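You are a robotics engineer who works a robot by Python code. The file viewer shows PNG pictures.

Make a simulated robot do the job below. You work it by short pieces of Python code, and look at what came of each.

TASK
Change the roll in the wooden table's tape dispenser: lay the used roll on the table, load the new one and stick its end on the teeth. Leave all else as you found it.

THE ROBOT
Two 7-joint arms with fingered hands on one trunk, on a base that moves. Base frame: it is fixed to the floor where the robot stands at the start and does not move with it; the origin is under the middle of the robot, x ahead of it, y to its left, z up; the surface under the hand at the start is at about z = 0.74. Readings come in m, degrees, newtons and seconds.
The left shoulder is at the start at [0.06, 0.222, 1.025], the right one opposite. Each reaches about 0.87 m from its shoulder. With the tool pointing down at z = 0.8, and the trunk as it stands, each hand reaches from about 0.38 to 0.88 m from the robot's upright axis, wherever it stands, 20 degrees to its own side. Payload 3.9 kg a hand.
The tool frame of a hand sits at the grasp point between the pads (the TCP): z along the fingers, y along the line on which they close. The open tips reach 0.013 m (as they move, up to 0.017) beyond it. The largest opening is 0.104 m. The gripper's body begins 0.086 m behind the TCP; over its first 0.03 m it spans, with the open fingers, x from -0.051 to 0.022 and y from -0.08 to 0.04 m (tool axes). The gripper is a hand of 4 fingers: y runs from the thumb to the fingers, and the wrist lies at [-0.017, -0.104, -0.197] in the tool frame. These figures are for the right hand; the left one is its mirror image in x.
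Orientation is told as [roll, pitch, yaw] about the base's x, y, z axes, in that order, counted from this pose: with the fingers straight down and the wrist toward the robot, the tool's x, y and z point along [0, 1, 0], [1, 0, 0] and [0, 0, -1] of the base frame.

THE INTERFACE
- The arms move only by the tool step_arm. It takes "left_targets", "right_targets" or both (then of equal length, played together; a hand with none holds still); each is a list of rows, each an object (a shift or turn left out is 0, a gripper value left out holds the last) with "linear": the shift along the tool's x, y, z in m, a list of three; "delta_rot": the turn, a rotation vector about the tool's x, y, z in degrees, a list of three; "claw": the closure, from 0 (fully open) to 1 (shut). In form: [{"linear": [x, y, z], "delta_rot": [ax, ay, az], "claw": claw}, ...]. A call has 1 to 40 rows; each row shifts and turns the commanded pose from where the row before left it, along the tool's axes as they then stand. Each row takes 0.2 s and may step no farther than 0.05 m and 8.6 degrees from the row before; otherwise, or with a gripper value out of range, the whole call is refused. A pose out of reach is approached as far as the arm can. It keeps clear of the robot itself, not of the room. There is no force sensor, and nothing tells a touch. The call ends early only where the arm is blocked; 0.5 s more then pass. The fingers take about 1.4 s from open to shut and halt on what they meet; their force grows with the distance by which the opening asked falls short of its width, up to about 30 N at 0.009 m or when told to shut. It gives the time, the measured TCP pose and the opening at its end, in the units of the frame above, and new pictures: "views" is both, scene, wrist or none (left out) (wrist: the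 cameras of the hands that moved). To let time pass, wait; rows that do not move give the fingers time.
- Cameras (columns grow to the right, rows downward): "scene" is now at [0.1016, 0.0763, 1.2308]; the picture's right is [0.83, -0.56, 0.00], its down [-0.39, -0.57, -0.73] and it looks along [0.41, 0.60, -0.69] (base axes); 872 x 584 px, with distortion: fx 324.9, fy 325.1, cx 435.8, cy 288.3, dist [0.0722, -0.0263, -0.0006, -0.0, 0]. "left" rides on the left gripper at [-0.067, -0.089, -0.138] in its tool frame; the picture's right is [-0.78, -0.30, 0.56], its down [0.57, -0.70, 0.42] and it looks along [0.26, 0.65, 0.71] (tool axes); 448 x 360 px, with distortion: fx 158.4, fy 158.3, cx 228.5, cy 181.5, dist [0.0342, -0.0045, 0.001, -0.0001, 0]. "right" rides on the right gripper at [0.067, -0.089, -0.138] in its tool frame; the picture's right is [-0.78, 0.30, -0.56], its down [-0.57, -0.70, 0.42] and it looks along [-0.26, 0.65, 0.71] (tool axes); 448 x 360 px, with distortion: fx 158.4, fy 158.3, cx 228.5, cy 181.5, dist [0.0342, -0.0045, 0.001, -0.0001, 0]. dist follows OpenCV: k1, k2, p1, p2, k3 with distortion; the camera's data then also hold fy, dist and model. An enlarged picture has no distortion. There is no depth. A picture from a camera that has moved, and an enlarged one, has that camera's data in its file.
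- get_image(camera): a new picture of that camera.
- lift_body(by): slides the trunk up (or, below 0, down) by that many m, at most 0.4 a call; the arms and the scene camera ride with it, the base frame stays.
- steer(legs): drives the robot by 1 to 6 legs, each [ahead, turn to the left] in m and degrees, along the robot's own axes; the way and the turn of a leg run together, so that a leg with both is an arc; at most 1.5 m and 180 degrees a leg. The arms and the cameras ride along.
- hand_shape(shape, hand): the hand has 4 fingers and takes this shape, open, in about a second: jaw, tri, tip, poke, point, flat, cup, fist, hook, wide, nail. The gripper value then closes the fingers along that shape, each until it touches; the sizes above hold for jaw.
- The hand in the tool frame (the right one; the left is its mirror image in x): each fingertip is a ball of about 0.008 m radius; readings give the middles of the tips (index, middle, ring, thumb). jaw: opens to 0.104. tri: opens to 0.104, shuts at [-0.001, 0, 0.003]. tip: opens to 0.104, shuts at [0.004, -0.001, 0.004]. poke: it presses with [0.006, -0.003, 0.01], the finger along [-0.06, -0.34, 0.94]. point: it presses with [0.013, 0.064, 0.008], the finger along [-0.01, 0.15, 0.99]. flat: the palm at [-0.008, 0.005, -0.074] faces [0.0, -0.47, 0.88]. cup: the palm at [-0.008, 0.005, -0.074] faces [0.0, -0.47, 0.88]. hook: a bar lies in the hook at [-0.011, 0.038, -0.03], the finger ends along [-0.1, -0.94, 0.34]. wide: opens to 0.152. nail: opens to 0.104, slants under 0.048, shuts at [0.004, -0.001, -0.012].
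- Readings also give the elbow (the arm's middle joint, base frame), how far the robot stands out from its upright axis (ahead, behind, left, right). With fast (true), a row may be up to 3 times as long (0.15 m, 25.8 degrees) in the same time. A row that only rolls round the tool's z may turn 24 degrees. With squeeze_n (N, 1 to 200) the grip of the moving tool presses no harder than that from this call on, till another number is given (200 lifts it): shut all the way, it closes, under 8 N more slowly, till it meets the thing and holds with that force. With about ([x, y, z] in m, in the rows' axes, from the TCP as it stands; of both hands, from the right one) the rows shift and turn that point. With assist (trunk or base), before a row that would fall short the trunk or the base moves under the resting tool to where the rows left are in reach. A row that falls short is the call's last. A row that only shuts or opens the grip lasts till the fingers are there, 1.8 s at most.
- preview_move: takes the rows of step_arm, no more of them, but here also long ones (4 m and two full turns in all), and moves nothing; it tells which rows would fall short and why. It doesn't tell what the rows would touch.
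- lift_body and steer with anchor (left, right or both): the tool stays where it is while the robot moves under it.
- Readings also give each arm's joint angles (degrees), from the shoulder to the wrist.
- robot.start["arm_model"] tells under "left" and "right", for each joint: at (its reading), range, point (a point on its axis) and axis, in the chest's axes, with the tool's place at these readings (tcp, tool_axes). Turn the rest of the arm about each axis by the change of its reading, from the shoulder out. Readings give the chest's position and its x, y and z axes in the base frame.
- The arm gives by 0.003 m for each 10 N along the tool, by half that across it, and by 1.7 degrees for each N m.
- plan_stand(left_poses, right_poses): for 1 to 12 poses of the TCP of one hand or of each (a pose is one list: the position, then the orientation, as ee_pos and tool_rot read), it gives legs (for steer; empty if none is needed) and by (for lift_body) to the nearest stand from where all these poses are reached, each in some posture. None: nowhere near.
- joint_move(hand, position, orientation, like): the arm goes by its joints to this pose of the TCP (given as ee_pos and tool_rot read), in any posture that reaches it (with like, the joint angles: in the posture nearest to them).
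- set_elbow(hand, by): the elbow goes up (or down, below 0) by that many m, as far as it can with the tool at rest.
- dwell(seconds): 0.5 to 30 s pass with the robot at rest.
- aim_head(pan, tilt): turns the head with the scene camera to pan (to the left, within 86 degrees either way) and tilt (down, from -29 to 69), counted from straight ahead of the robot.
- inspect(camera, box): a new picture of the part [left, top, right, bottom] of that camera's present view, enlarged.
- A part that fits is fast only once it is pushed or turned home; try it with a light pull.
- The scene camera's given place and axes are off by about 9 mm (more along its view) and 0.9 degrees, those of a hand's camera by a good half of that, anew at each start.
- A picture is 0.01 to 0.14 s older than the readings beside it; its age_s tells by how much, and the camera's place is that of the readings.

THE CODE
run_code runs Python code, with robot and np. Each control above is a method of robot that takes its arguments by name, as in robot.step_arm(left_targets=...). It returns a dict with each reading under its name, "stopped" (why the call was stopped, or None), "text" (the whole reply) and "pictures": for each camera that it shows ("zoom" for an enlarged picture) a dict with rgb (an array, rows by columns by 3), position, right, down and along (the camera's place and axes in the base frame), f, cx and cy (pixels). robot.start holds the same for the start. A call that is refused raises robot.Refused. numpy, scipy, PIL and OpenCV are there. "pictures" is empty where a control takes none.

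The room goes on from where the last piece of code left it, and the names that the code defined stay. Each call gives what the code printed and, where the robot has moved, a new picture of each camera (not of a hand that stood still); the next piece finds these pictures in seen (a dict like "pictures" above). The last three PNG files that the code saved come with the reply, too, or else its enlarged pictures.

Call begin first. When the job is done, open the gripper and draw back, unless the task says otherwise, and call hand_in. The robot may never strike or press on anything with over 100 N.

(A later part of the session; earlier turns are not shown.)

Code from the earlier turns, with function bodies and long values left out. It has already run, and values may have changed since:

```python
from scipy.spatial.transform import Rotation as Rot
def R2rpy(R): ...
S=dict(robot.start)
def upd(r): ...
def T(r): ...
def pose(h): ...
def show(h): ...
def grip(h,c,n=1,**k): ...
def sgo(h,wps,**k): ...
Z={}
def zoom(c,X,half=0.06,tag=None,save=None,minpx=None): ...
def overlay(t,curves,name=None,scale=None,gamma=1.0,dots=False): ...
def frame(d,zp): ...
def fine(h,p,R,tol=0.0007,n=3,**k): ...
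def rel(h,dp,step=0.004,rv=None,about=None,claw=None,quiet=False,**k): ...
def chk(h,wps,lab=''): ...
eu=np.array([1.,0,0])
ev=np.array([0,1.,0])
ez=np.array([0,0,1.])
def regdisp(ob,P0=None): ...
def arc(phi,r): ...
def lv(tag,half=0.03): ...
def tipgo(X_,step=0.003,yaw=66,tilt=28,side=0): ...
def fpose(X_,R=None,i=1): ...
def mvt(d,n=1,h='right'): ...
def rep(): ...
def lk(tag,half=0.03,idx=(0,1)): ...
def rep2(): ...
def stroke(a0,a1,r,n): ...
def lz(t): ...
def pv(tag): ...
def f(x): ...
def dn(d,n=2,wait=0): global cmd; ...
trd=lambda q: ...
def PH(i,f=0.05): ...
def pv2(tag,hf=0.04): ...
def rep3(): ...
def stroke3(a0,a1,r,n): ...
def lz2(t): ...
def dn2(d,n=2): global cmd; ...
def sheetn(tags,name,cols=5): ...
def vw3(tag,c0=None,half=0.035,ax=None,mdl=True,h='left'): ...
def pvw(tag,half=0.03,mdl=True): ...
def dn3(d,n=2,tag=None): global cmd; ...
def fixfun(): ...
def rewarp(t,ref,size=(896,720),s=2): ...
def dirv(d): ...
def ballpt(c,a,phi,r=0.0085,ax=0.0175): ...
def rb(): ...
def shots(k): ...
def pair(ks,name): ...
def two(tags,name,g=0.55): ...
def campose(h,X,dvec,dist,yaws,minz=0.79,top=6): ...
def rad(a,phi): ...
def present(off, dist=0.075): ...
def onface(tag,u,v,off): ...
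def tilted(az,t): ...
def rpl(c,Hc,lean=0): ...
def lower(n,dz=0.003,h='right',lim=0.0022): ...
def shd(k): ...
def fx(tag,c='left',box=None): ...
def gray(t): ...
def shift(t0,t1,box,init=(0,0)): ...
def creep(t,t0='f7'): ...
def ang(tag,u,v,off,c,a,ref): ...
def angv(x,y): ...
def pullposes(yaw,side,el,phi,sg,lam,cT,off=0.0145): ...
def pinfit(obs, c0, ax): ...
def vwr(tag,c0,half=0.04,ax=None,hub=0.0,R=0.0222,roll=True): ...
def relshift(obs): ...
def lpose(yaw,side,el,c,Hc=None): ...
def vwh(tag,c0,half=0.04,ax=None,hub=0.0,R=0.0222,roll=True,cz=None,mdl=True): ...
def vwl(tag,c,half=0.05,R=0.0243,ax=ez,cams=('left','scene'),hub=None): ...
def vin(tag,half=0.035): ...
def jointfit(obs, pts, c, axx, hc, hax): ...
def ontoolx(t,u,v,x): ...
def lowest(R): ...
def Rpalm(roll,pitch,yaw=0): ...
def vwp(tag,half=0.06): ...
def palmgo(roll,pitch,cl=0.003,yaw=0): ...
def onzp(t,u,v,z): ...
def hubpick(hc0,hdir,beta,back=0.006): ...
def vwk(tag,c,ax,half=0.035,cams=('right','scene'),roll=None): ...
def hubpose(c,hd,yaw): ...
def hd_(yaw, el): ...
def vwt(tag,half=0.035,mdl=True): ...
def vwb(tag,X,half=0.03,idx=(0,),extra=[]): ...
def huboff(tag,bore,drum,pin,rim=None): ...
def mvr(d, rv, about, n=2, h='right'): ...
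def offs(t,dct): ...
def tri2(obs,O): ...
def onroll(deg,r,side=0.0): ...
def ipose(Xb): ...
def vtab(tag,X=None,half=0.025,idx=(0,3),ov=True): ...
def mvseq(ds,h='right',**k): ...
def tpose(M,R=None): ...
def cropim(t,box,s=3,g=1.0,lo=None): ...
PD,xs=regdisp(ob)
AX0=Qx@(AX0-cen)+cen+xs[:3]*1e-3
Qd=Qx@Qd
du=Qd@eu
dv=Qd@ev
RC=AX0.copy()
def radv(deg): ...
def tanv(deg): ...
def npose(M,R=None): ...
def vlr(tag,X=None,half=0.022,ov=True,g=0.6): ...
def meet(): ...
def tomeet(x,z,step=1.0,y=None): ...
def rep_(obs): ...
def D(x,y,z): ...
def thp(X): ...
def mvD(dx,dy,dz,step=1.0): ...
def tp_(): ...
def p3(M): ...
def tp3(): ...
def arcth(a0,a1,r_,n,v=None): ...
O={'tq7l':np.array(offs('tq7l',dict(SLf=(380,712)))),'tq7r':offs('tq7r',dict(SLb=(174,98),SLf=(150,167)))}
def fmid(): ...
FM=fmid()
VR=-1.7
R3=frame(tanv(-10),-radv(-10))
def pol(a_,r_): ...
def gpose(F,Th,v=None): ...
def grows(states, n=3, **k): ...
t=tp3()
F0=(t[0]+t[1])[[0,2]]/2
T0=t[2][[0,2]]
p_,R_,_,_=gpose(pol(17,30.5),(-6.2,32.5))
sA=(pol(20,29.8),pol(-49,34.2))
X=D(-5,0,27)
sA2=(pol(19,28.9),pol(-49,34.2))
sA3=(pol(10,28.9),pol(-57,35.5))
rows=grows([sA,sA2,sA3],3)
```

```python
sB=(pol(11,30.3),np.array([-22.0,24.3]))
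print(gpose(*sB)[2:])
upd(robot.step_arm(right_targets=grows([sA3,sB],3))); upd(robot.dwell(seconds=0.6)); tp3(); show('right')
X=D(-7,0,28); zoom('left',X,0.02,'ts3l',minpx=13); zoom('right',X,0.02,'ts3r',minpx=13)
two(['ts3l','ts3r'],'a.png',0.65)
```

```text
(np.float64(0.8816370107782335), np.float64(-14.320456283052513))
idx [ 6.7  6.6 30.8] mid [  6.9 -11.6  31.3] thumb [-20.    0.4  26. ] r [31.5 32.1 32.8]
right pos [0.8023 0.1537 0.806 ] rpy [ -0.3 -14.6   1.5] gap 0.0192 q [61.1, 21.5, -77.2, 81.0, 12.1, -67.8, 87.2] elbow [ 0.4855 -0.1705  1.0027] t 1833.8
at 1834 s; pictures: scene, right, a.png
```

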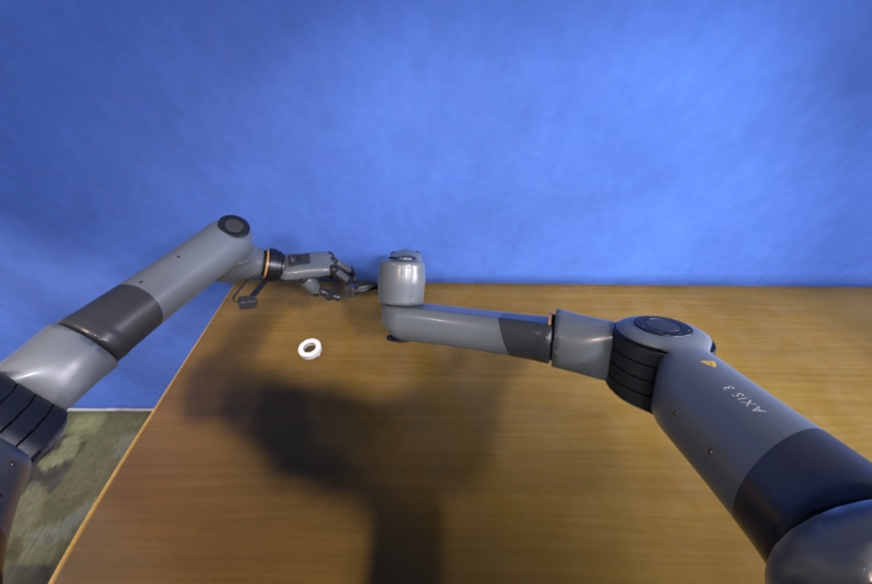

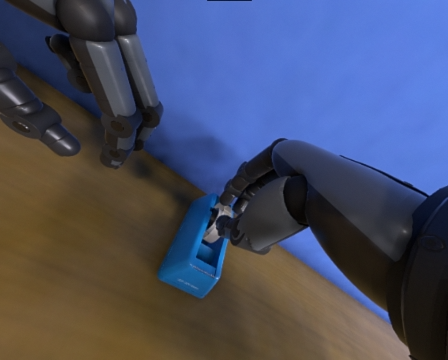

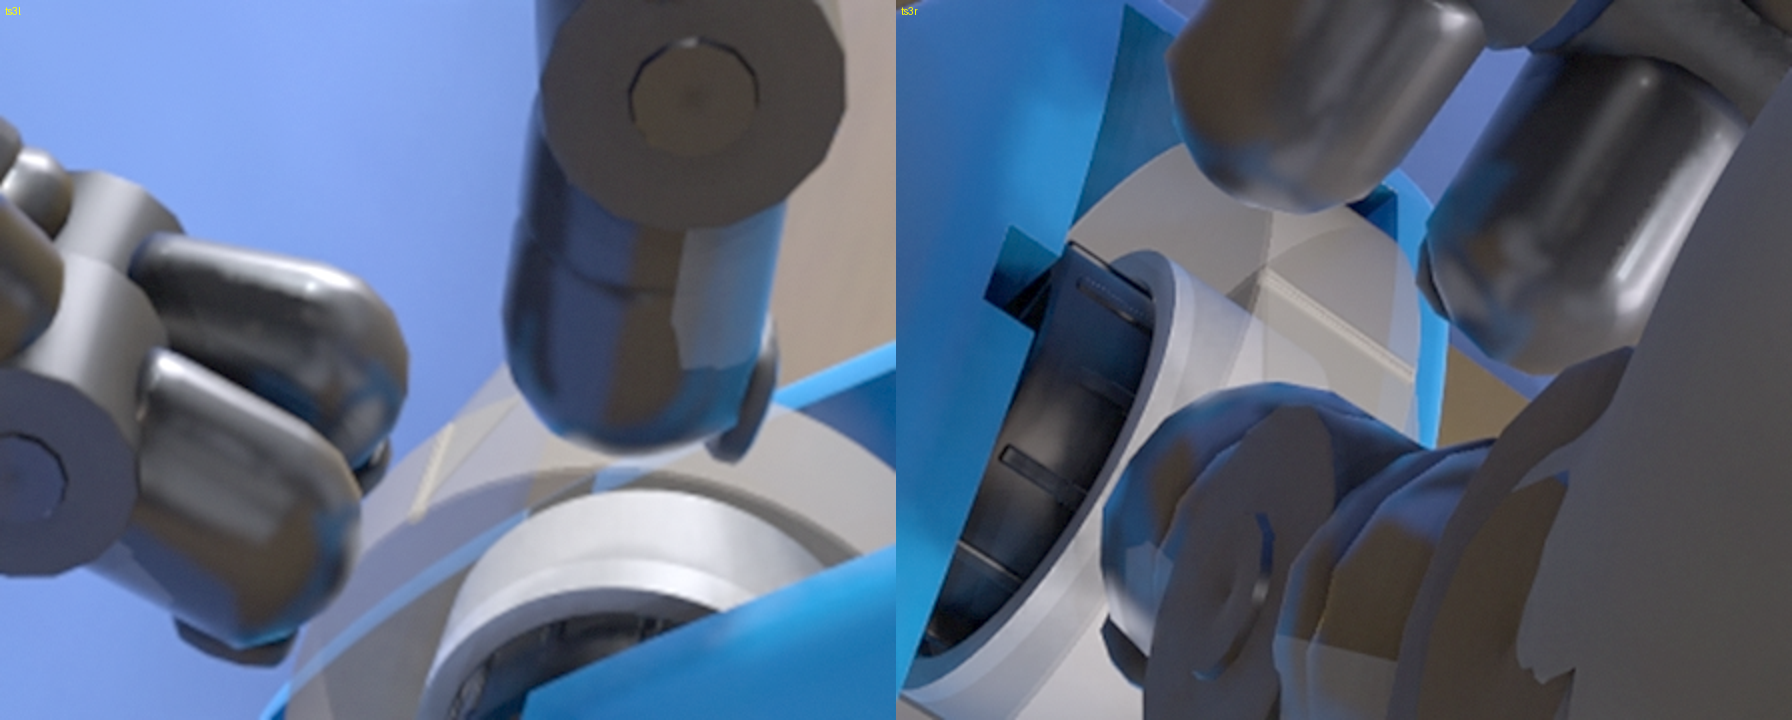

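```python
sC1=(pol(11,30.1),np.array([-19.8,27.3])); sC=(pol(11,29.9),np.array([-17.0,30.3]))
print(gpose(*sC)[2:])
upd(robot.step_arm(right_targets=grows([sB,sC1,sC],2))); upd(robot.dwell(seconds=0.6)); tp3(); show('right')
zoom('left',X,0.02,'ts4l',minpx=13); zoom('right',X,0.02,'ts4r',minpx=13)
two(['ts4l','ts4r'],'a.png',0.65)
```

```text
(np.float64(0.9353362759323666), np.float64(-1.63312432450375))
idx [ 4.2  7.1 31.7] mid [  2.9 -12.   32.3] thumb [-8.5  0.  33.9] r [32.  32.4 34.9]
right pos [0.8057 0.154  0.8099] rpy [ 0.  -1.9  1.5] gap 0.0067 q [65.7, 19.4, -73.1, 75.5, 30.6, -69.2, 76.3] elbow [ 0.4957 -0.1551  1.022 ] t 1835.6
at 1836 s; pictures: scene, right, a.png
```

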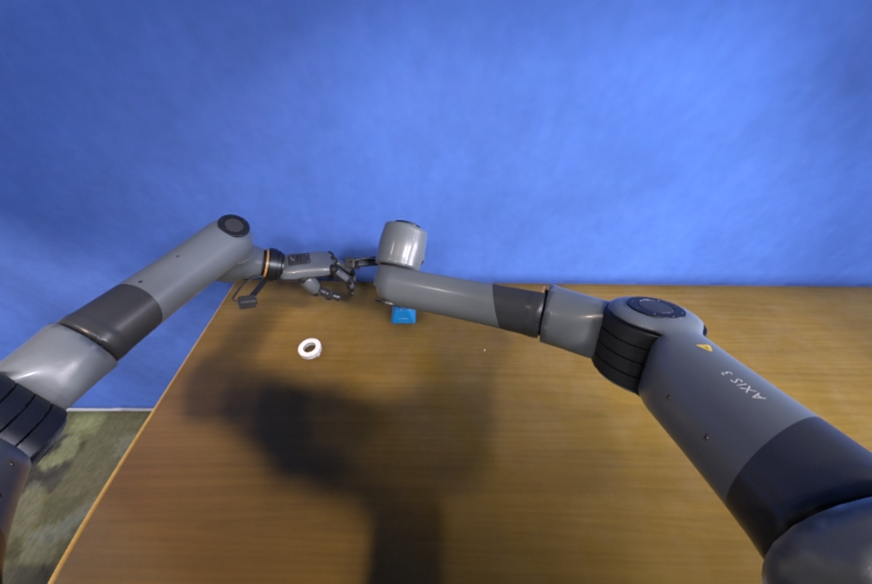

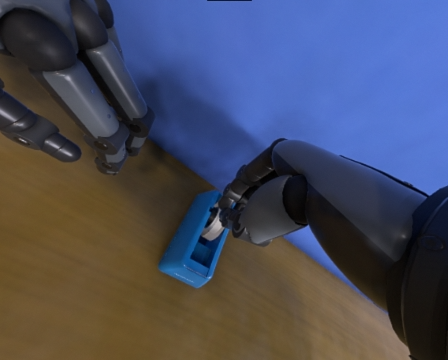

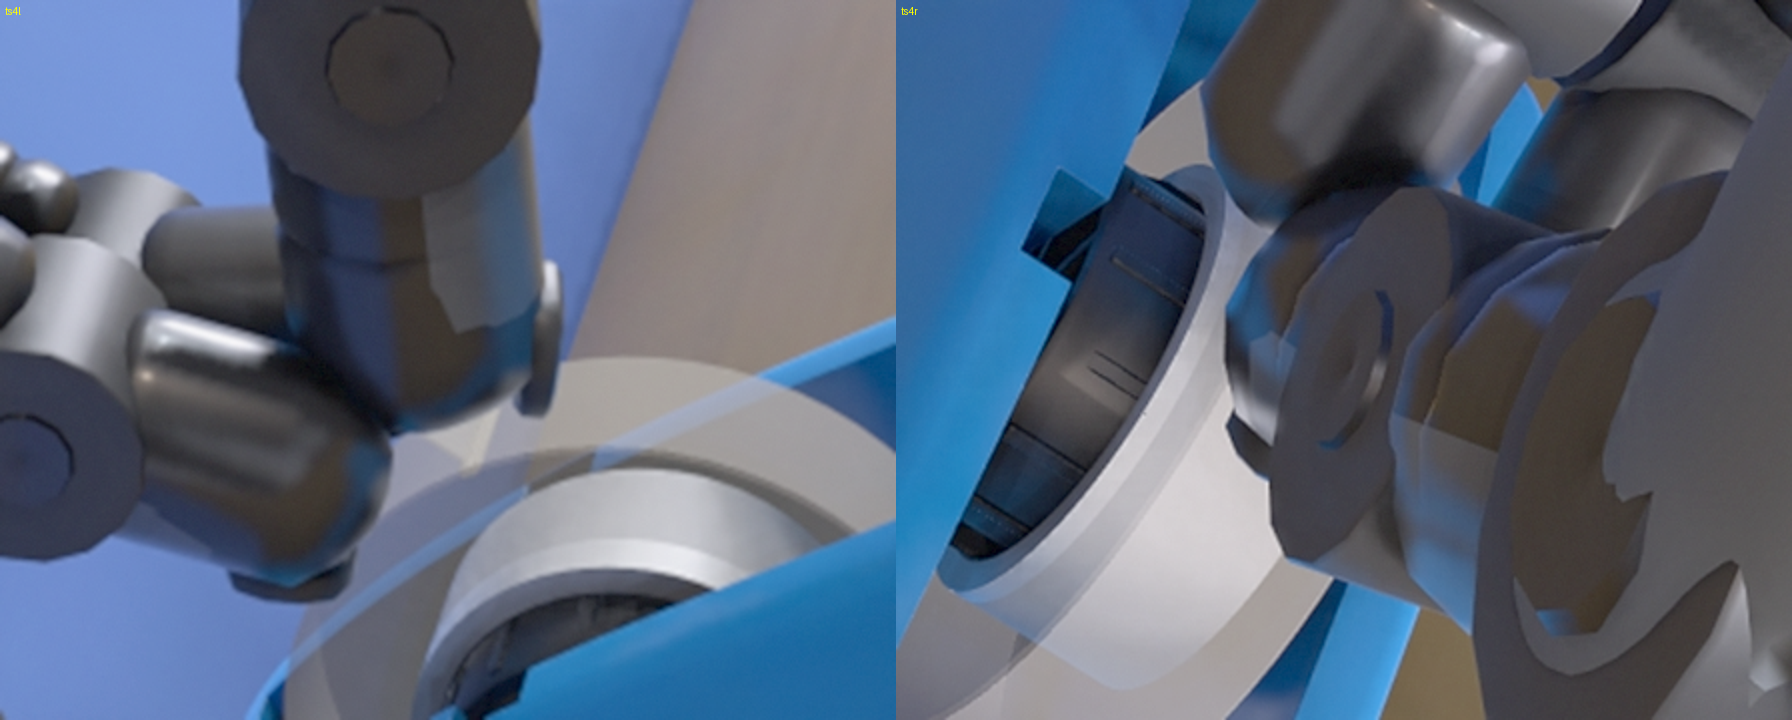

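```python
p,R=pose('right')
upd(robot.step_arm(right_targets=[{'linear':list(map(float,R.T@(0.0009*ez))),'claw':1.0}]*2,squeeze_n=18)); upd(robot.dwell(seconds=0.6)); tp3(); show('right')
p,R=pose('right'); Q=Rot.from_rotvec(np.radians(-33)*dv).as_matrix(); print(R2rpy(Q@R))
chk('right',[(AX0+Q@(p-AX0),Q@R),(AX0+Q@(p-AX0)-0.05*du-0.012*ez,Q@R)])
zoom('left',X,0.02,'ts5l',minpx=13)
mvr([0,0,0],-18*dv,AX0,9); tp3(); show('right')
X=D(-14,0,24); zoom('left',X,0.02,'ts6l',minpx=13); zoom('right',X,0.02,'ts6r',minpx=13)
two(['ts5l','ts6l','ts6r'],'a.png',0.65)
```

```text
idx [ 1.3  6.7 32.2] mid [  1.7 -11.7  31.5] thumb [-9.6 -0.7 35.3] r [32.3 31.5 36.6]
right pos [0.8051 0.1545 0.8104] rpy [ 0.  -2.   1.6] gap 0.004 q [65.7, 19.4, -73.0, 75.7, 30.7, -69.4, 76.3] elbow [ 0.4959 -0.1523  1.0237] t 1837.0
[ -0.0956 -34.9999   1.6316]
 right [ 53.  25. -88.  90. -20. -76. 107.] err 0.0 elb [ 0.46 -0.2   0.97] maxflex 90.0 min|q6| 68.0
idx [-9.1  6.9 31.9] mid [ -9.6 -10.9  33.1] thumb [-18.4   1.2  31.7] r [33.2 34.5 36.6]
right pos [0.7943 0.1545 0.8078] rpy [ -0.3 -19.9   1.7] gap 0.004 q [60.5, 23.2, -80.2, 84.2, 5.4, -68.6, 92.5] elbow [ 0.4838 -0.1811  0.9992] t 1839.1
at 1839 s; pictures: scene, right, a.png
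```

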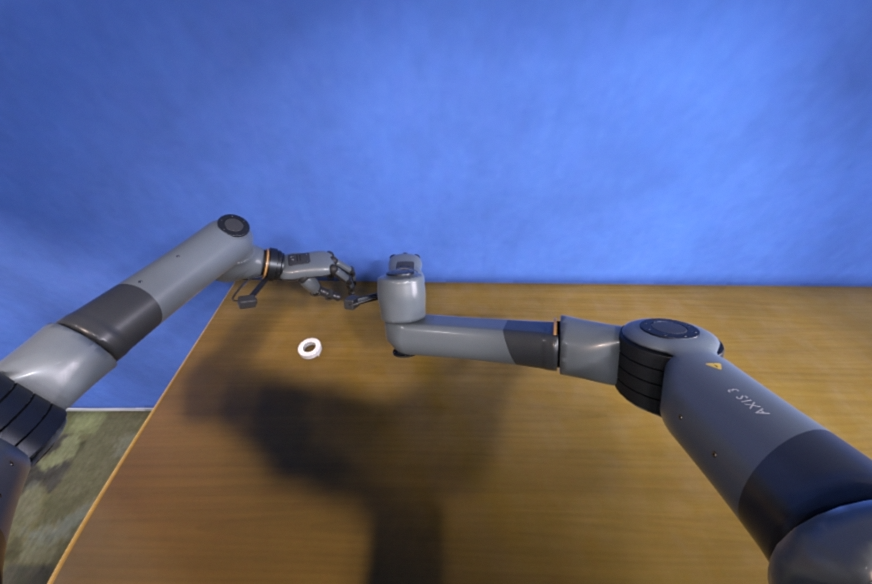

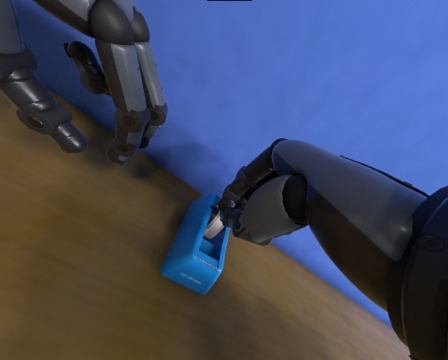

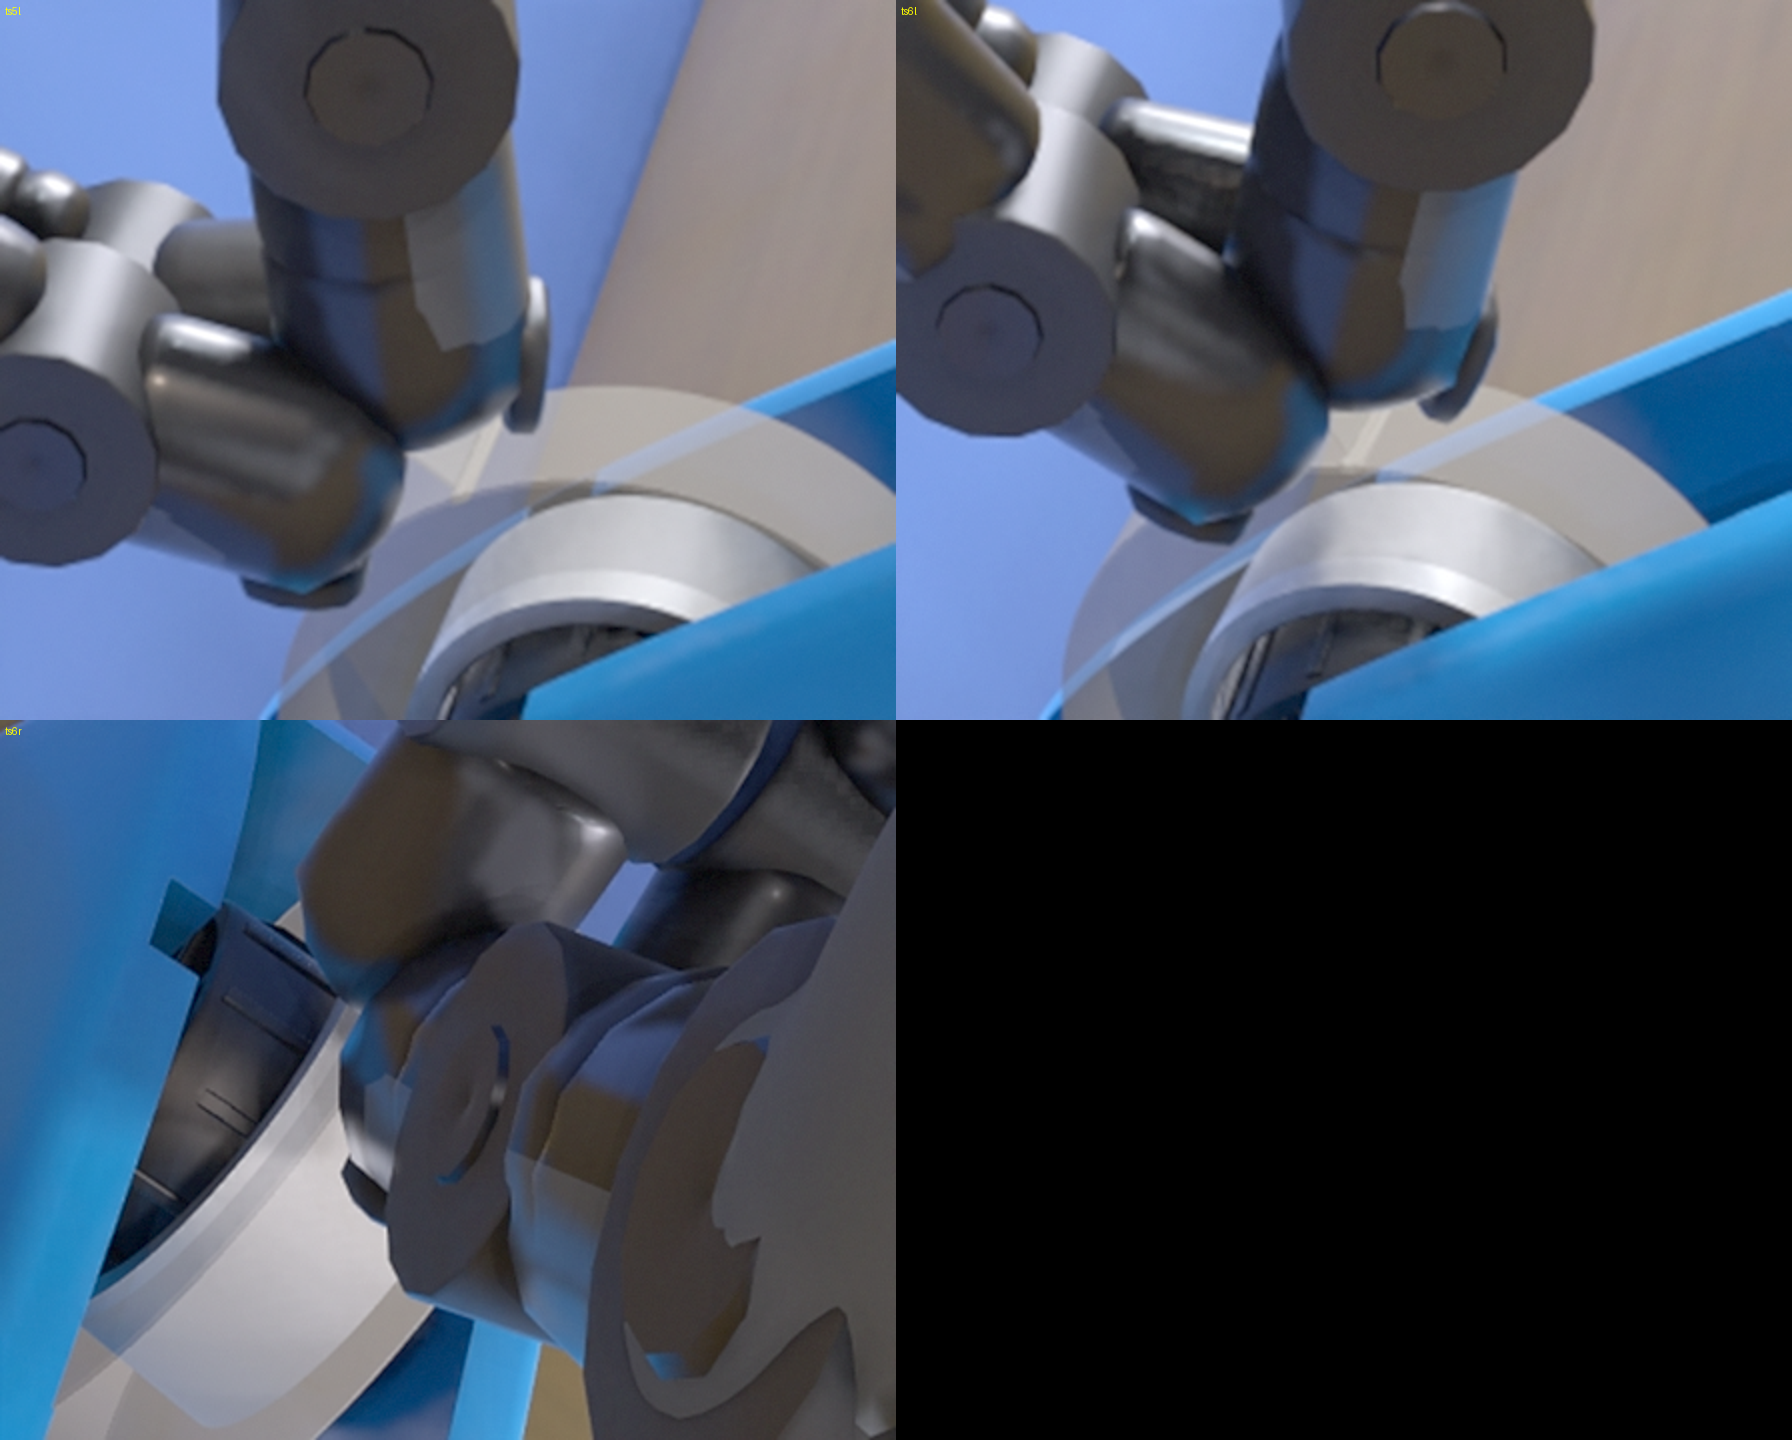

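```python
mvt(-0.0012*radv(-25),1)
mvr([0,0,0],-15*dv,AX0,8); t=tp3(); show('right')
X=D(-22,0,18); zoom('left',X,0.022,'ts7l',minpx=13)
F=(t[0]+t[1])[[0,2]]/2; a0=np.degrees(np.arctan2(F[0],F[1])); r0=np.linalg.norm(F); print(a0,r0)
P_=[pol(a_,r_) for a_,r_ in zip(np.linspace(a0,-45,7),np.linspace(r0,33.0,7))]
mvseq([Qd@np.array([d[0],0,d[1]])*1e-3 for d in np.diff(P_,axis=0)]); tp3()
zoom('left',X,0.022,'ts8l',minpx=13); zoom('right',X,0.022,'ts8r',minpx=13)
two(['ts7l','ts8l','ts8r'],'a.png',0.65)
```

```text
idx [-16.9   5.7  26.5] mid [-17.7 -12.1  27.6] thumb [-25.8   0.   23.9] r [31.4 32.8 35.2]
right pos [0.7867 0.1531 0.8005] rpy [ -0.6 -34.7   1.5] gap 0.0038 q [56.3, 22.5, -85.7, 82.4, -16.4, -70.5, 105.2] elbow [ 0.4695 -0.1817  0.9782] t 1841.9
-32.630830135389594 32.116494968848876
idx [-20.6   6.8  23.8] mid [-21.5 -11.   24.9] thumb [-29.1   0.2  20.7] r [31.5 32.9 35.7]
at 1843 s; pictures: scene, right, a.png
```

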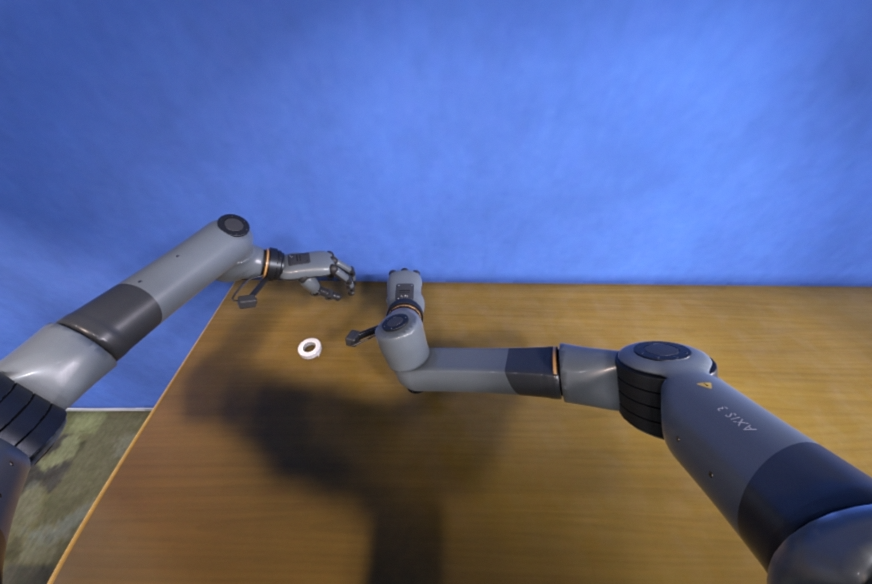

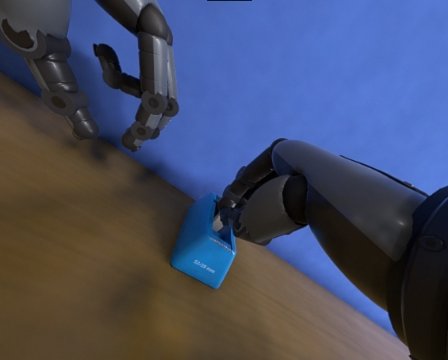

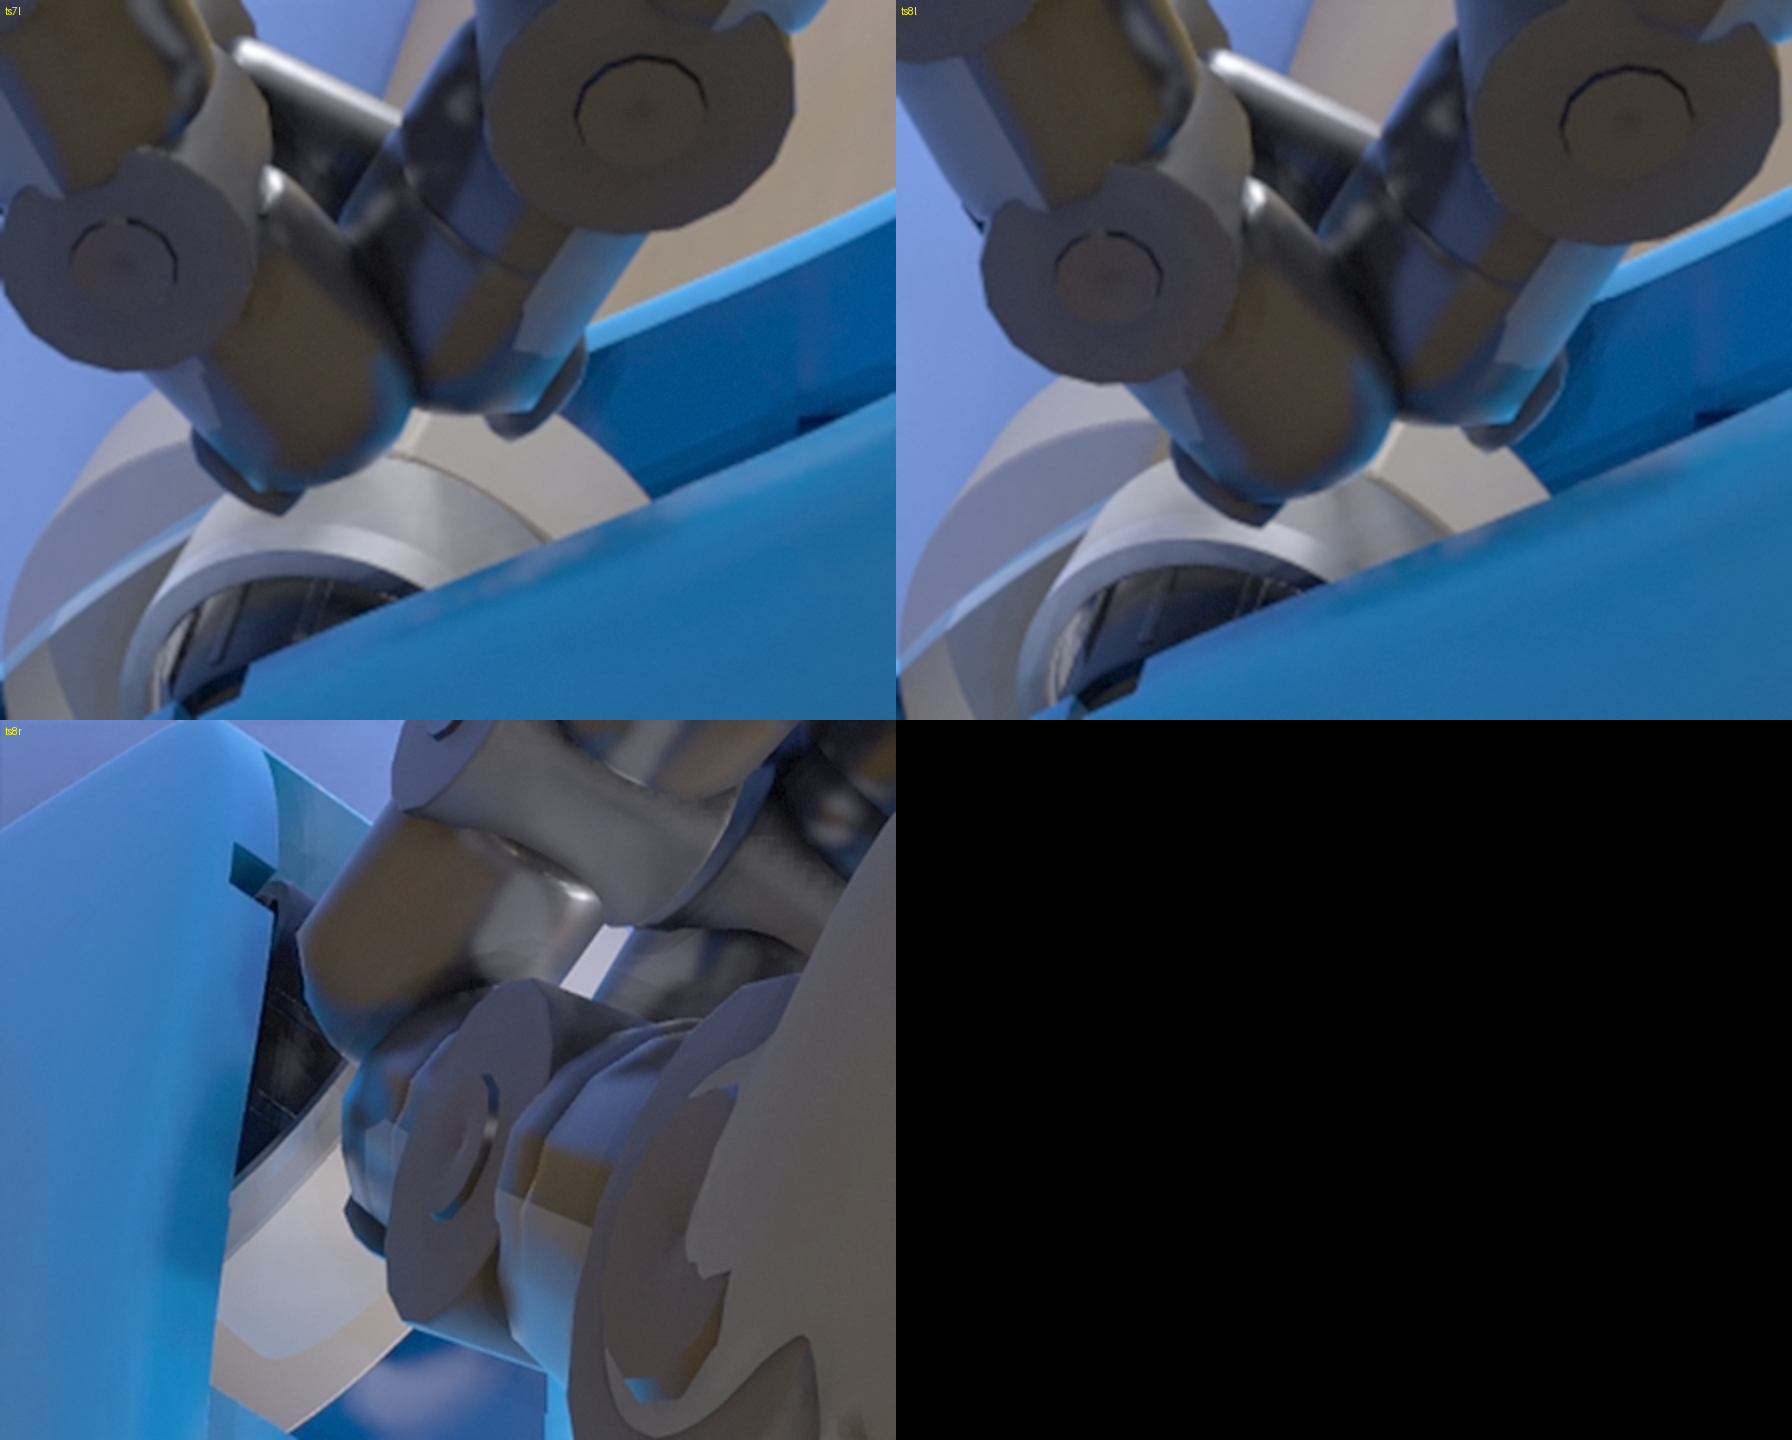

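```python
mvD(-5,0,-4,0.8); tp3(); zoom('left',X,0.022,'ts9l',minpx=13)
mvD(-8,0,-1,0.8); tp3()
zoom('left',X,0.022,'ts10l',minpx=13); zoom('right',X,0.022,'ts10r',minpx=13)
two(['ts9l','ts10l','ts10r'],'a.png',0.65)
```

```text
idx [-27.9   6.1  19.2] mid [-28.7 -11.7  20.3] thumb [-36.5   1.   15.8] r [33.8 35.2 39.8]
idx [-34.2   6.3  18.3] mid [-34.3 -11.5  19.3] thumb [-42.1   1.1  14.8] r [38.8 39.4 44.6]
at 1848 s; pictures: scene, right, a.png
```

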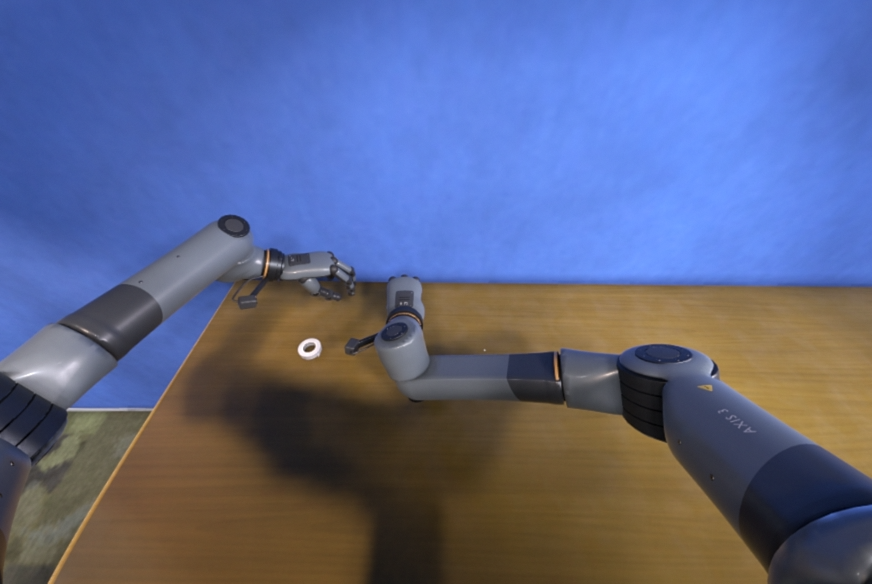

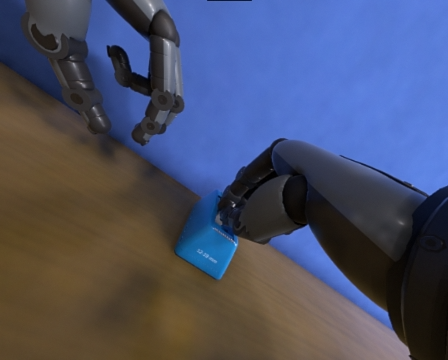

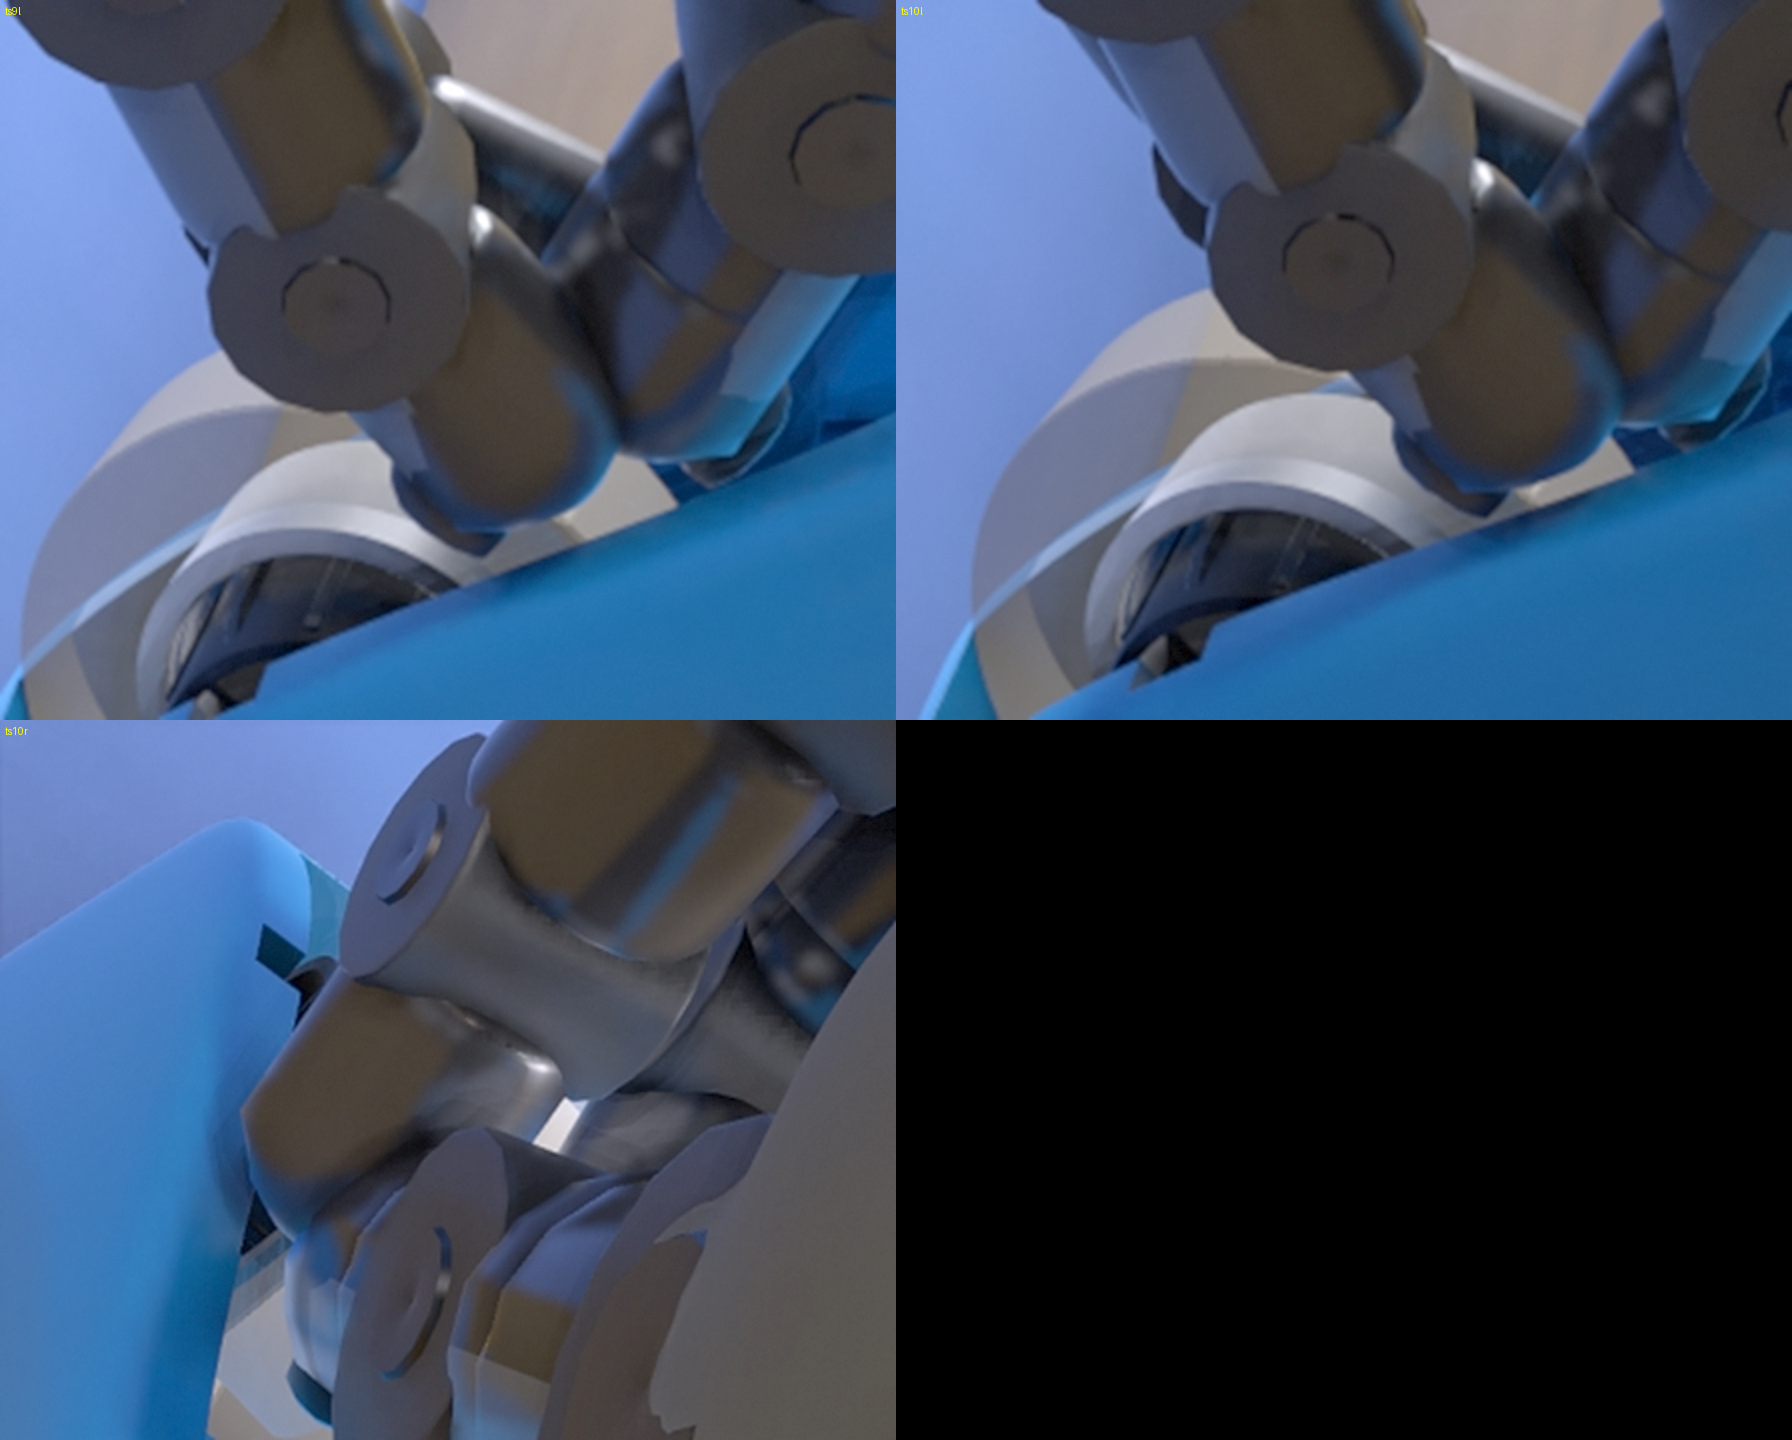

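```python
X=D(-15,0,8)
zoom('left',X,0.055,'hd0l',minpx=13); zoom('right',X,0.05,'hd0r',minpx=13)
for t,nm in (('hd0l','a.png'),('hd0r','b.png')):
    overlay(t,[(np.array([PD[k]]),(255,0,0)) for k in ('A','B','FL','FR','SLb','SLf','SRb','SRf')],nm,gamma=0.65)
show('left'); print(S['left_fingertips'],S['left_shape'], Z['hd0l']['position'], Z['hd0r']['position'])
```

```text
left pos [0.7847 0.2859 0.7978] rpy [  0.1 -24.6 -70.1] gap 0.0153 q [40.3, 52.3, -36.7, 72.6, 121.0, -56.9, -72.1] elbow [0.3984 0.4954 1.0087] t 1847.6
[[-0.0084, 0.0163, 0.0048], [0.0108, 0.0152, 0.0037], [0.0298, -0.0074, -0.0533], [0.0, -0.0174, 0.0036]] tri [0.6715 0.3989 0.8889] [0.6209 0.2166 0.8539]
at 1848 s; pictures: a.png, b.png
```

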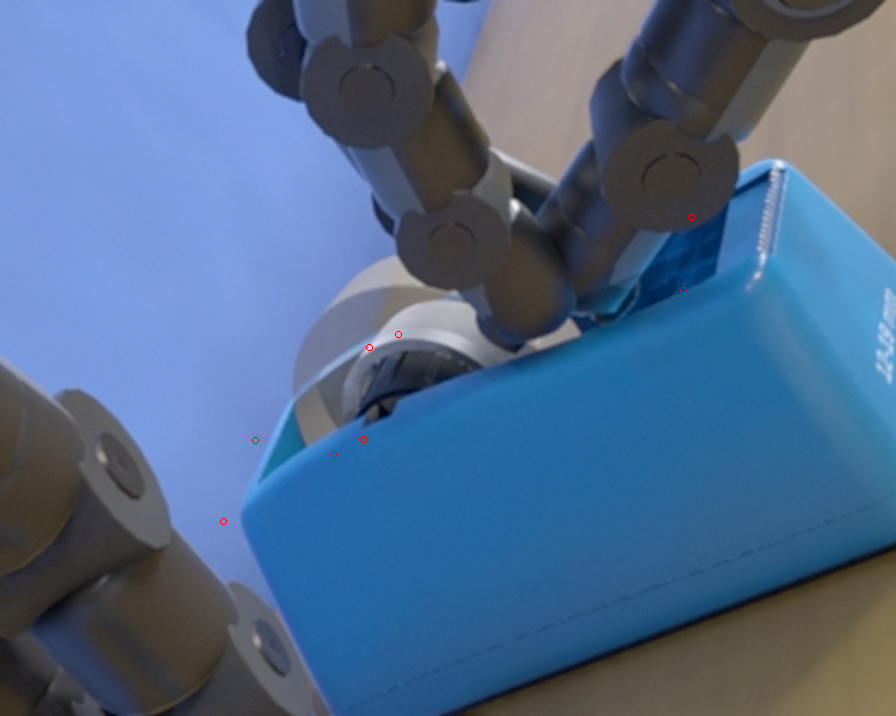

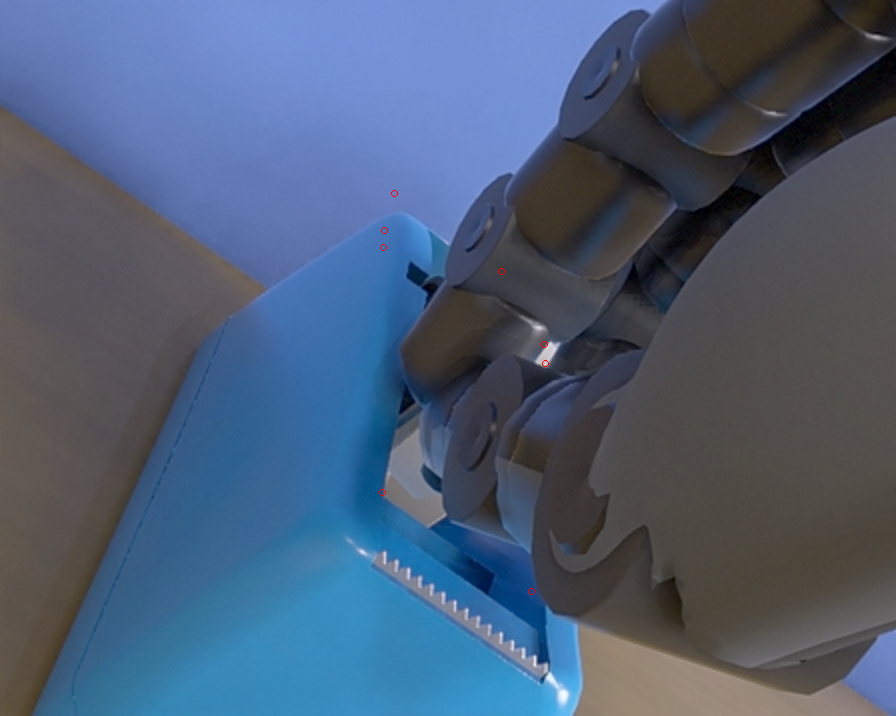

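```python
PD['TL']=D(-61.6,11.0,7.4); PD['TR']=D(-61.5,-11.0,7.2)
def rereg(ob):
    global PD,AX0,Qd,du,dv,RC
    PD,xs=regdisp(ob); Qx=Rot.from_euler('z',xs[3],degrees=True).as_matrix(); cen=np.array([0.8,0.1566,0])
    for k in PD:
        if k not in('crumb','ring'): PD[k]=PD[k]-[0,0,xs[2]*1e-3]
    AX0=Qx@(AX0-cen)+cen+xs[:3]*1e-3; AX0[2]=0.7757; Qd=Qx@Qd; du=Qd@eu; dv=Qd@ev; RC=AX0.copy(); print(AX0,np.degrees(np.arctan2(du[1],du[0])).round(1))
ob=[('hd0l','SLf',(392,413)),('hd0l','A',(262,481)),('hd0l','TL',(761,249)),('hd0l','TR',(775,171)),('hd0r','SLb',(410,262)),('hd0r','SLf',(406,277)),('hd0r','TL',(383,553)),('hd0r','TR',(546,664)),('hd0r','FR',(544,630))]
rereg(ob)
for t in ('hd0l','hd0r'): offs(t,{k:uv for tt,k,uv in ob if tt==t})
tp3()
IBL=np.array([-0.0069,0.0005,0.0033])
RL=T([0,-25,-70]); XL=D(31.5,3,9.2+7.3)
def lp(X,R=None):
    R=RL if R is None else R; return np.array(X)-R@IBL
print(lp(XL)); chk('left',[(lp(XL+[0,0.05,0.03]),RL),(lp(XL+[0,0,0.03]),RL),(lp(XL-[0,0,0.005]),RL)])
```

```text
disp shift [-5.48 -3.81 -0.24 -4.9 ] rms 1.47
[0.8052 0.1501 0.7757] -3.4
hd0l [[-0.1, 1.2], [3.0, -1.2], [1.2, 2.7], [0.9, 2.8]]
hd0r [[-0.5, 0.4], [-0.8, -0.1], [-1.0, 1.0], [0.3, -0.1], [3.6, 0.8]]
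idx [-29.2   8.4  18.3] mid [-27.8  -9.4  19.3] thumb [-36.7   2.6  14.8] r [34.5 33.9 39.6]
[0.8427 0.1553 0.795 ]
 left [ 53.  34. -43.  57. 114. -51. -69.] err 0.0 elb [0.46 0.41 1.01] maxflex 67.0 min|q6| 51.0
at 1848 s; pictures: none, as the robot has not moved
```

```python
RL2=Rot.from_rotvec(np.radians(-18)*ev).as_matrix()@T([0,-25,-68]); print(R2rpy(RL2))
XL=D(31.5,3,9.2+7.3); pl=lp(XL,RL2)
pts_=np.array([[0.051,0.042,-0.05],[0.051,0.0,-0.045],[0.051,0.03,-0.1],[0.051,-0.05,-0.129],[0.0,0.042,-0.04],[-0.024,0.03,-0.09],[-0.024,-0.056,-0.04],[0.017,-0.104,-0.197],[-0.067,-0.089,-0.138]])
print((pl+pts_@RL2.T).round(3))
wps=[(np.array([0.80,0.27,0.83]),RL2),(pl+[-0.002,0.03,0.03],RL2),(pl+[0,0,0.02],RL2)]
chk('left',wps+[(pl-[0,0,0.005],RL2)])
rel('left',[0,0.0,0.03],step=0.01)
grip('left',0.0,1,squeeze_n=200)
upd(robot.hand_shape(shape='point',hand='left')); upd(robot.hand_shape(shape='poke',hand='left')); S['left_shape']='poke'; print(S['left_fingertips'])
sgo('left',wps[:2],step=0.012,rstep=4); print(S['right_fingertips'])
```

```text
[ 19.4127 -30.4541 -77.1105]
[[0.873 0.159 0.873]
 [0.867 0.192 0.848]
 [0.849 0.189 0.908]
 [0.821 0.267 0.891]
 [0.832 0.136 0.85 ]
 [0.787 0.157 0.878]
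 [0.792 0.209 0.794]
 [0.752 0.326 0.909]
 [0.706 0.259 0.844]]
 left [ 43.  38. -41.  73. 111. -36. -80.] err 0.0 elb [0.43 0.44 0.98] maxflex 84.0 min|q6| 36.0
left pos [0.7848 0.2863 0.829 ] rpy [  0.1 -24.6 -70.1] gap 0.0153 q [41.0, 55.0, -35.8, 76.7, 120.8, -57.0, -67.9] elbow [0.3932 0.5096 1.0167] t 1848.7
[[-0.0063, -0.0084, -0.0004], [0.0107, -0.0033, -0.0399], [0.0304, -0.0069, -0.0496], [-0.0175, 0.0039, -0.034]]
left pos [0.8387 0.186  0.8246] rpy [ 19.1 -30.7 -76.7] gap 0.0 q [42.9, 44.5, -39.2, 77.9, 113.3, -38.1, -76.4] elbow [0.4165 0.4647 0.9913] t 1856.4
[[0.0073, 0.0047, 0.0032], [-0.011, 0.0068, 0.0031], [-0.0308, -0.004, -0.064], [-0.0002, -0.0012, 0.0011]]
at 1856 s; pictures: scene, left
```

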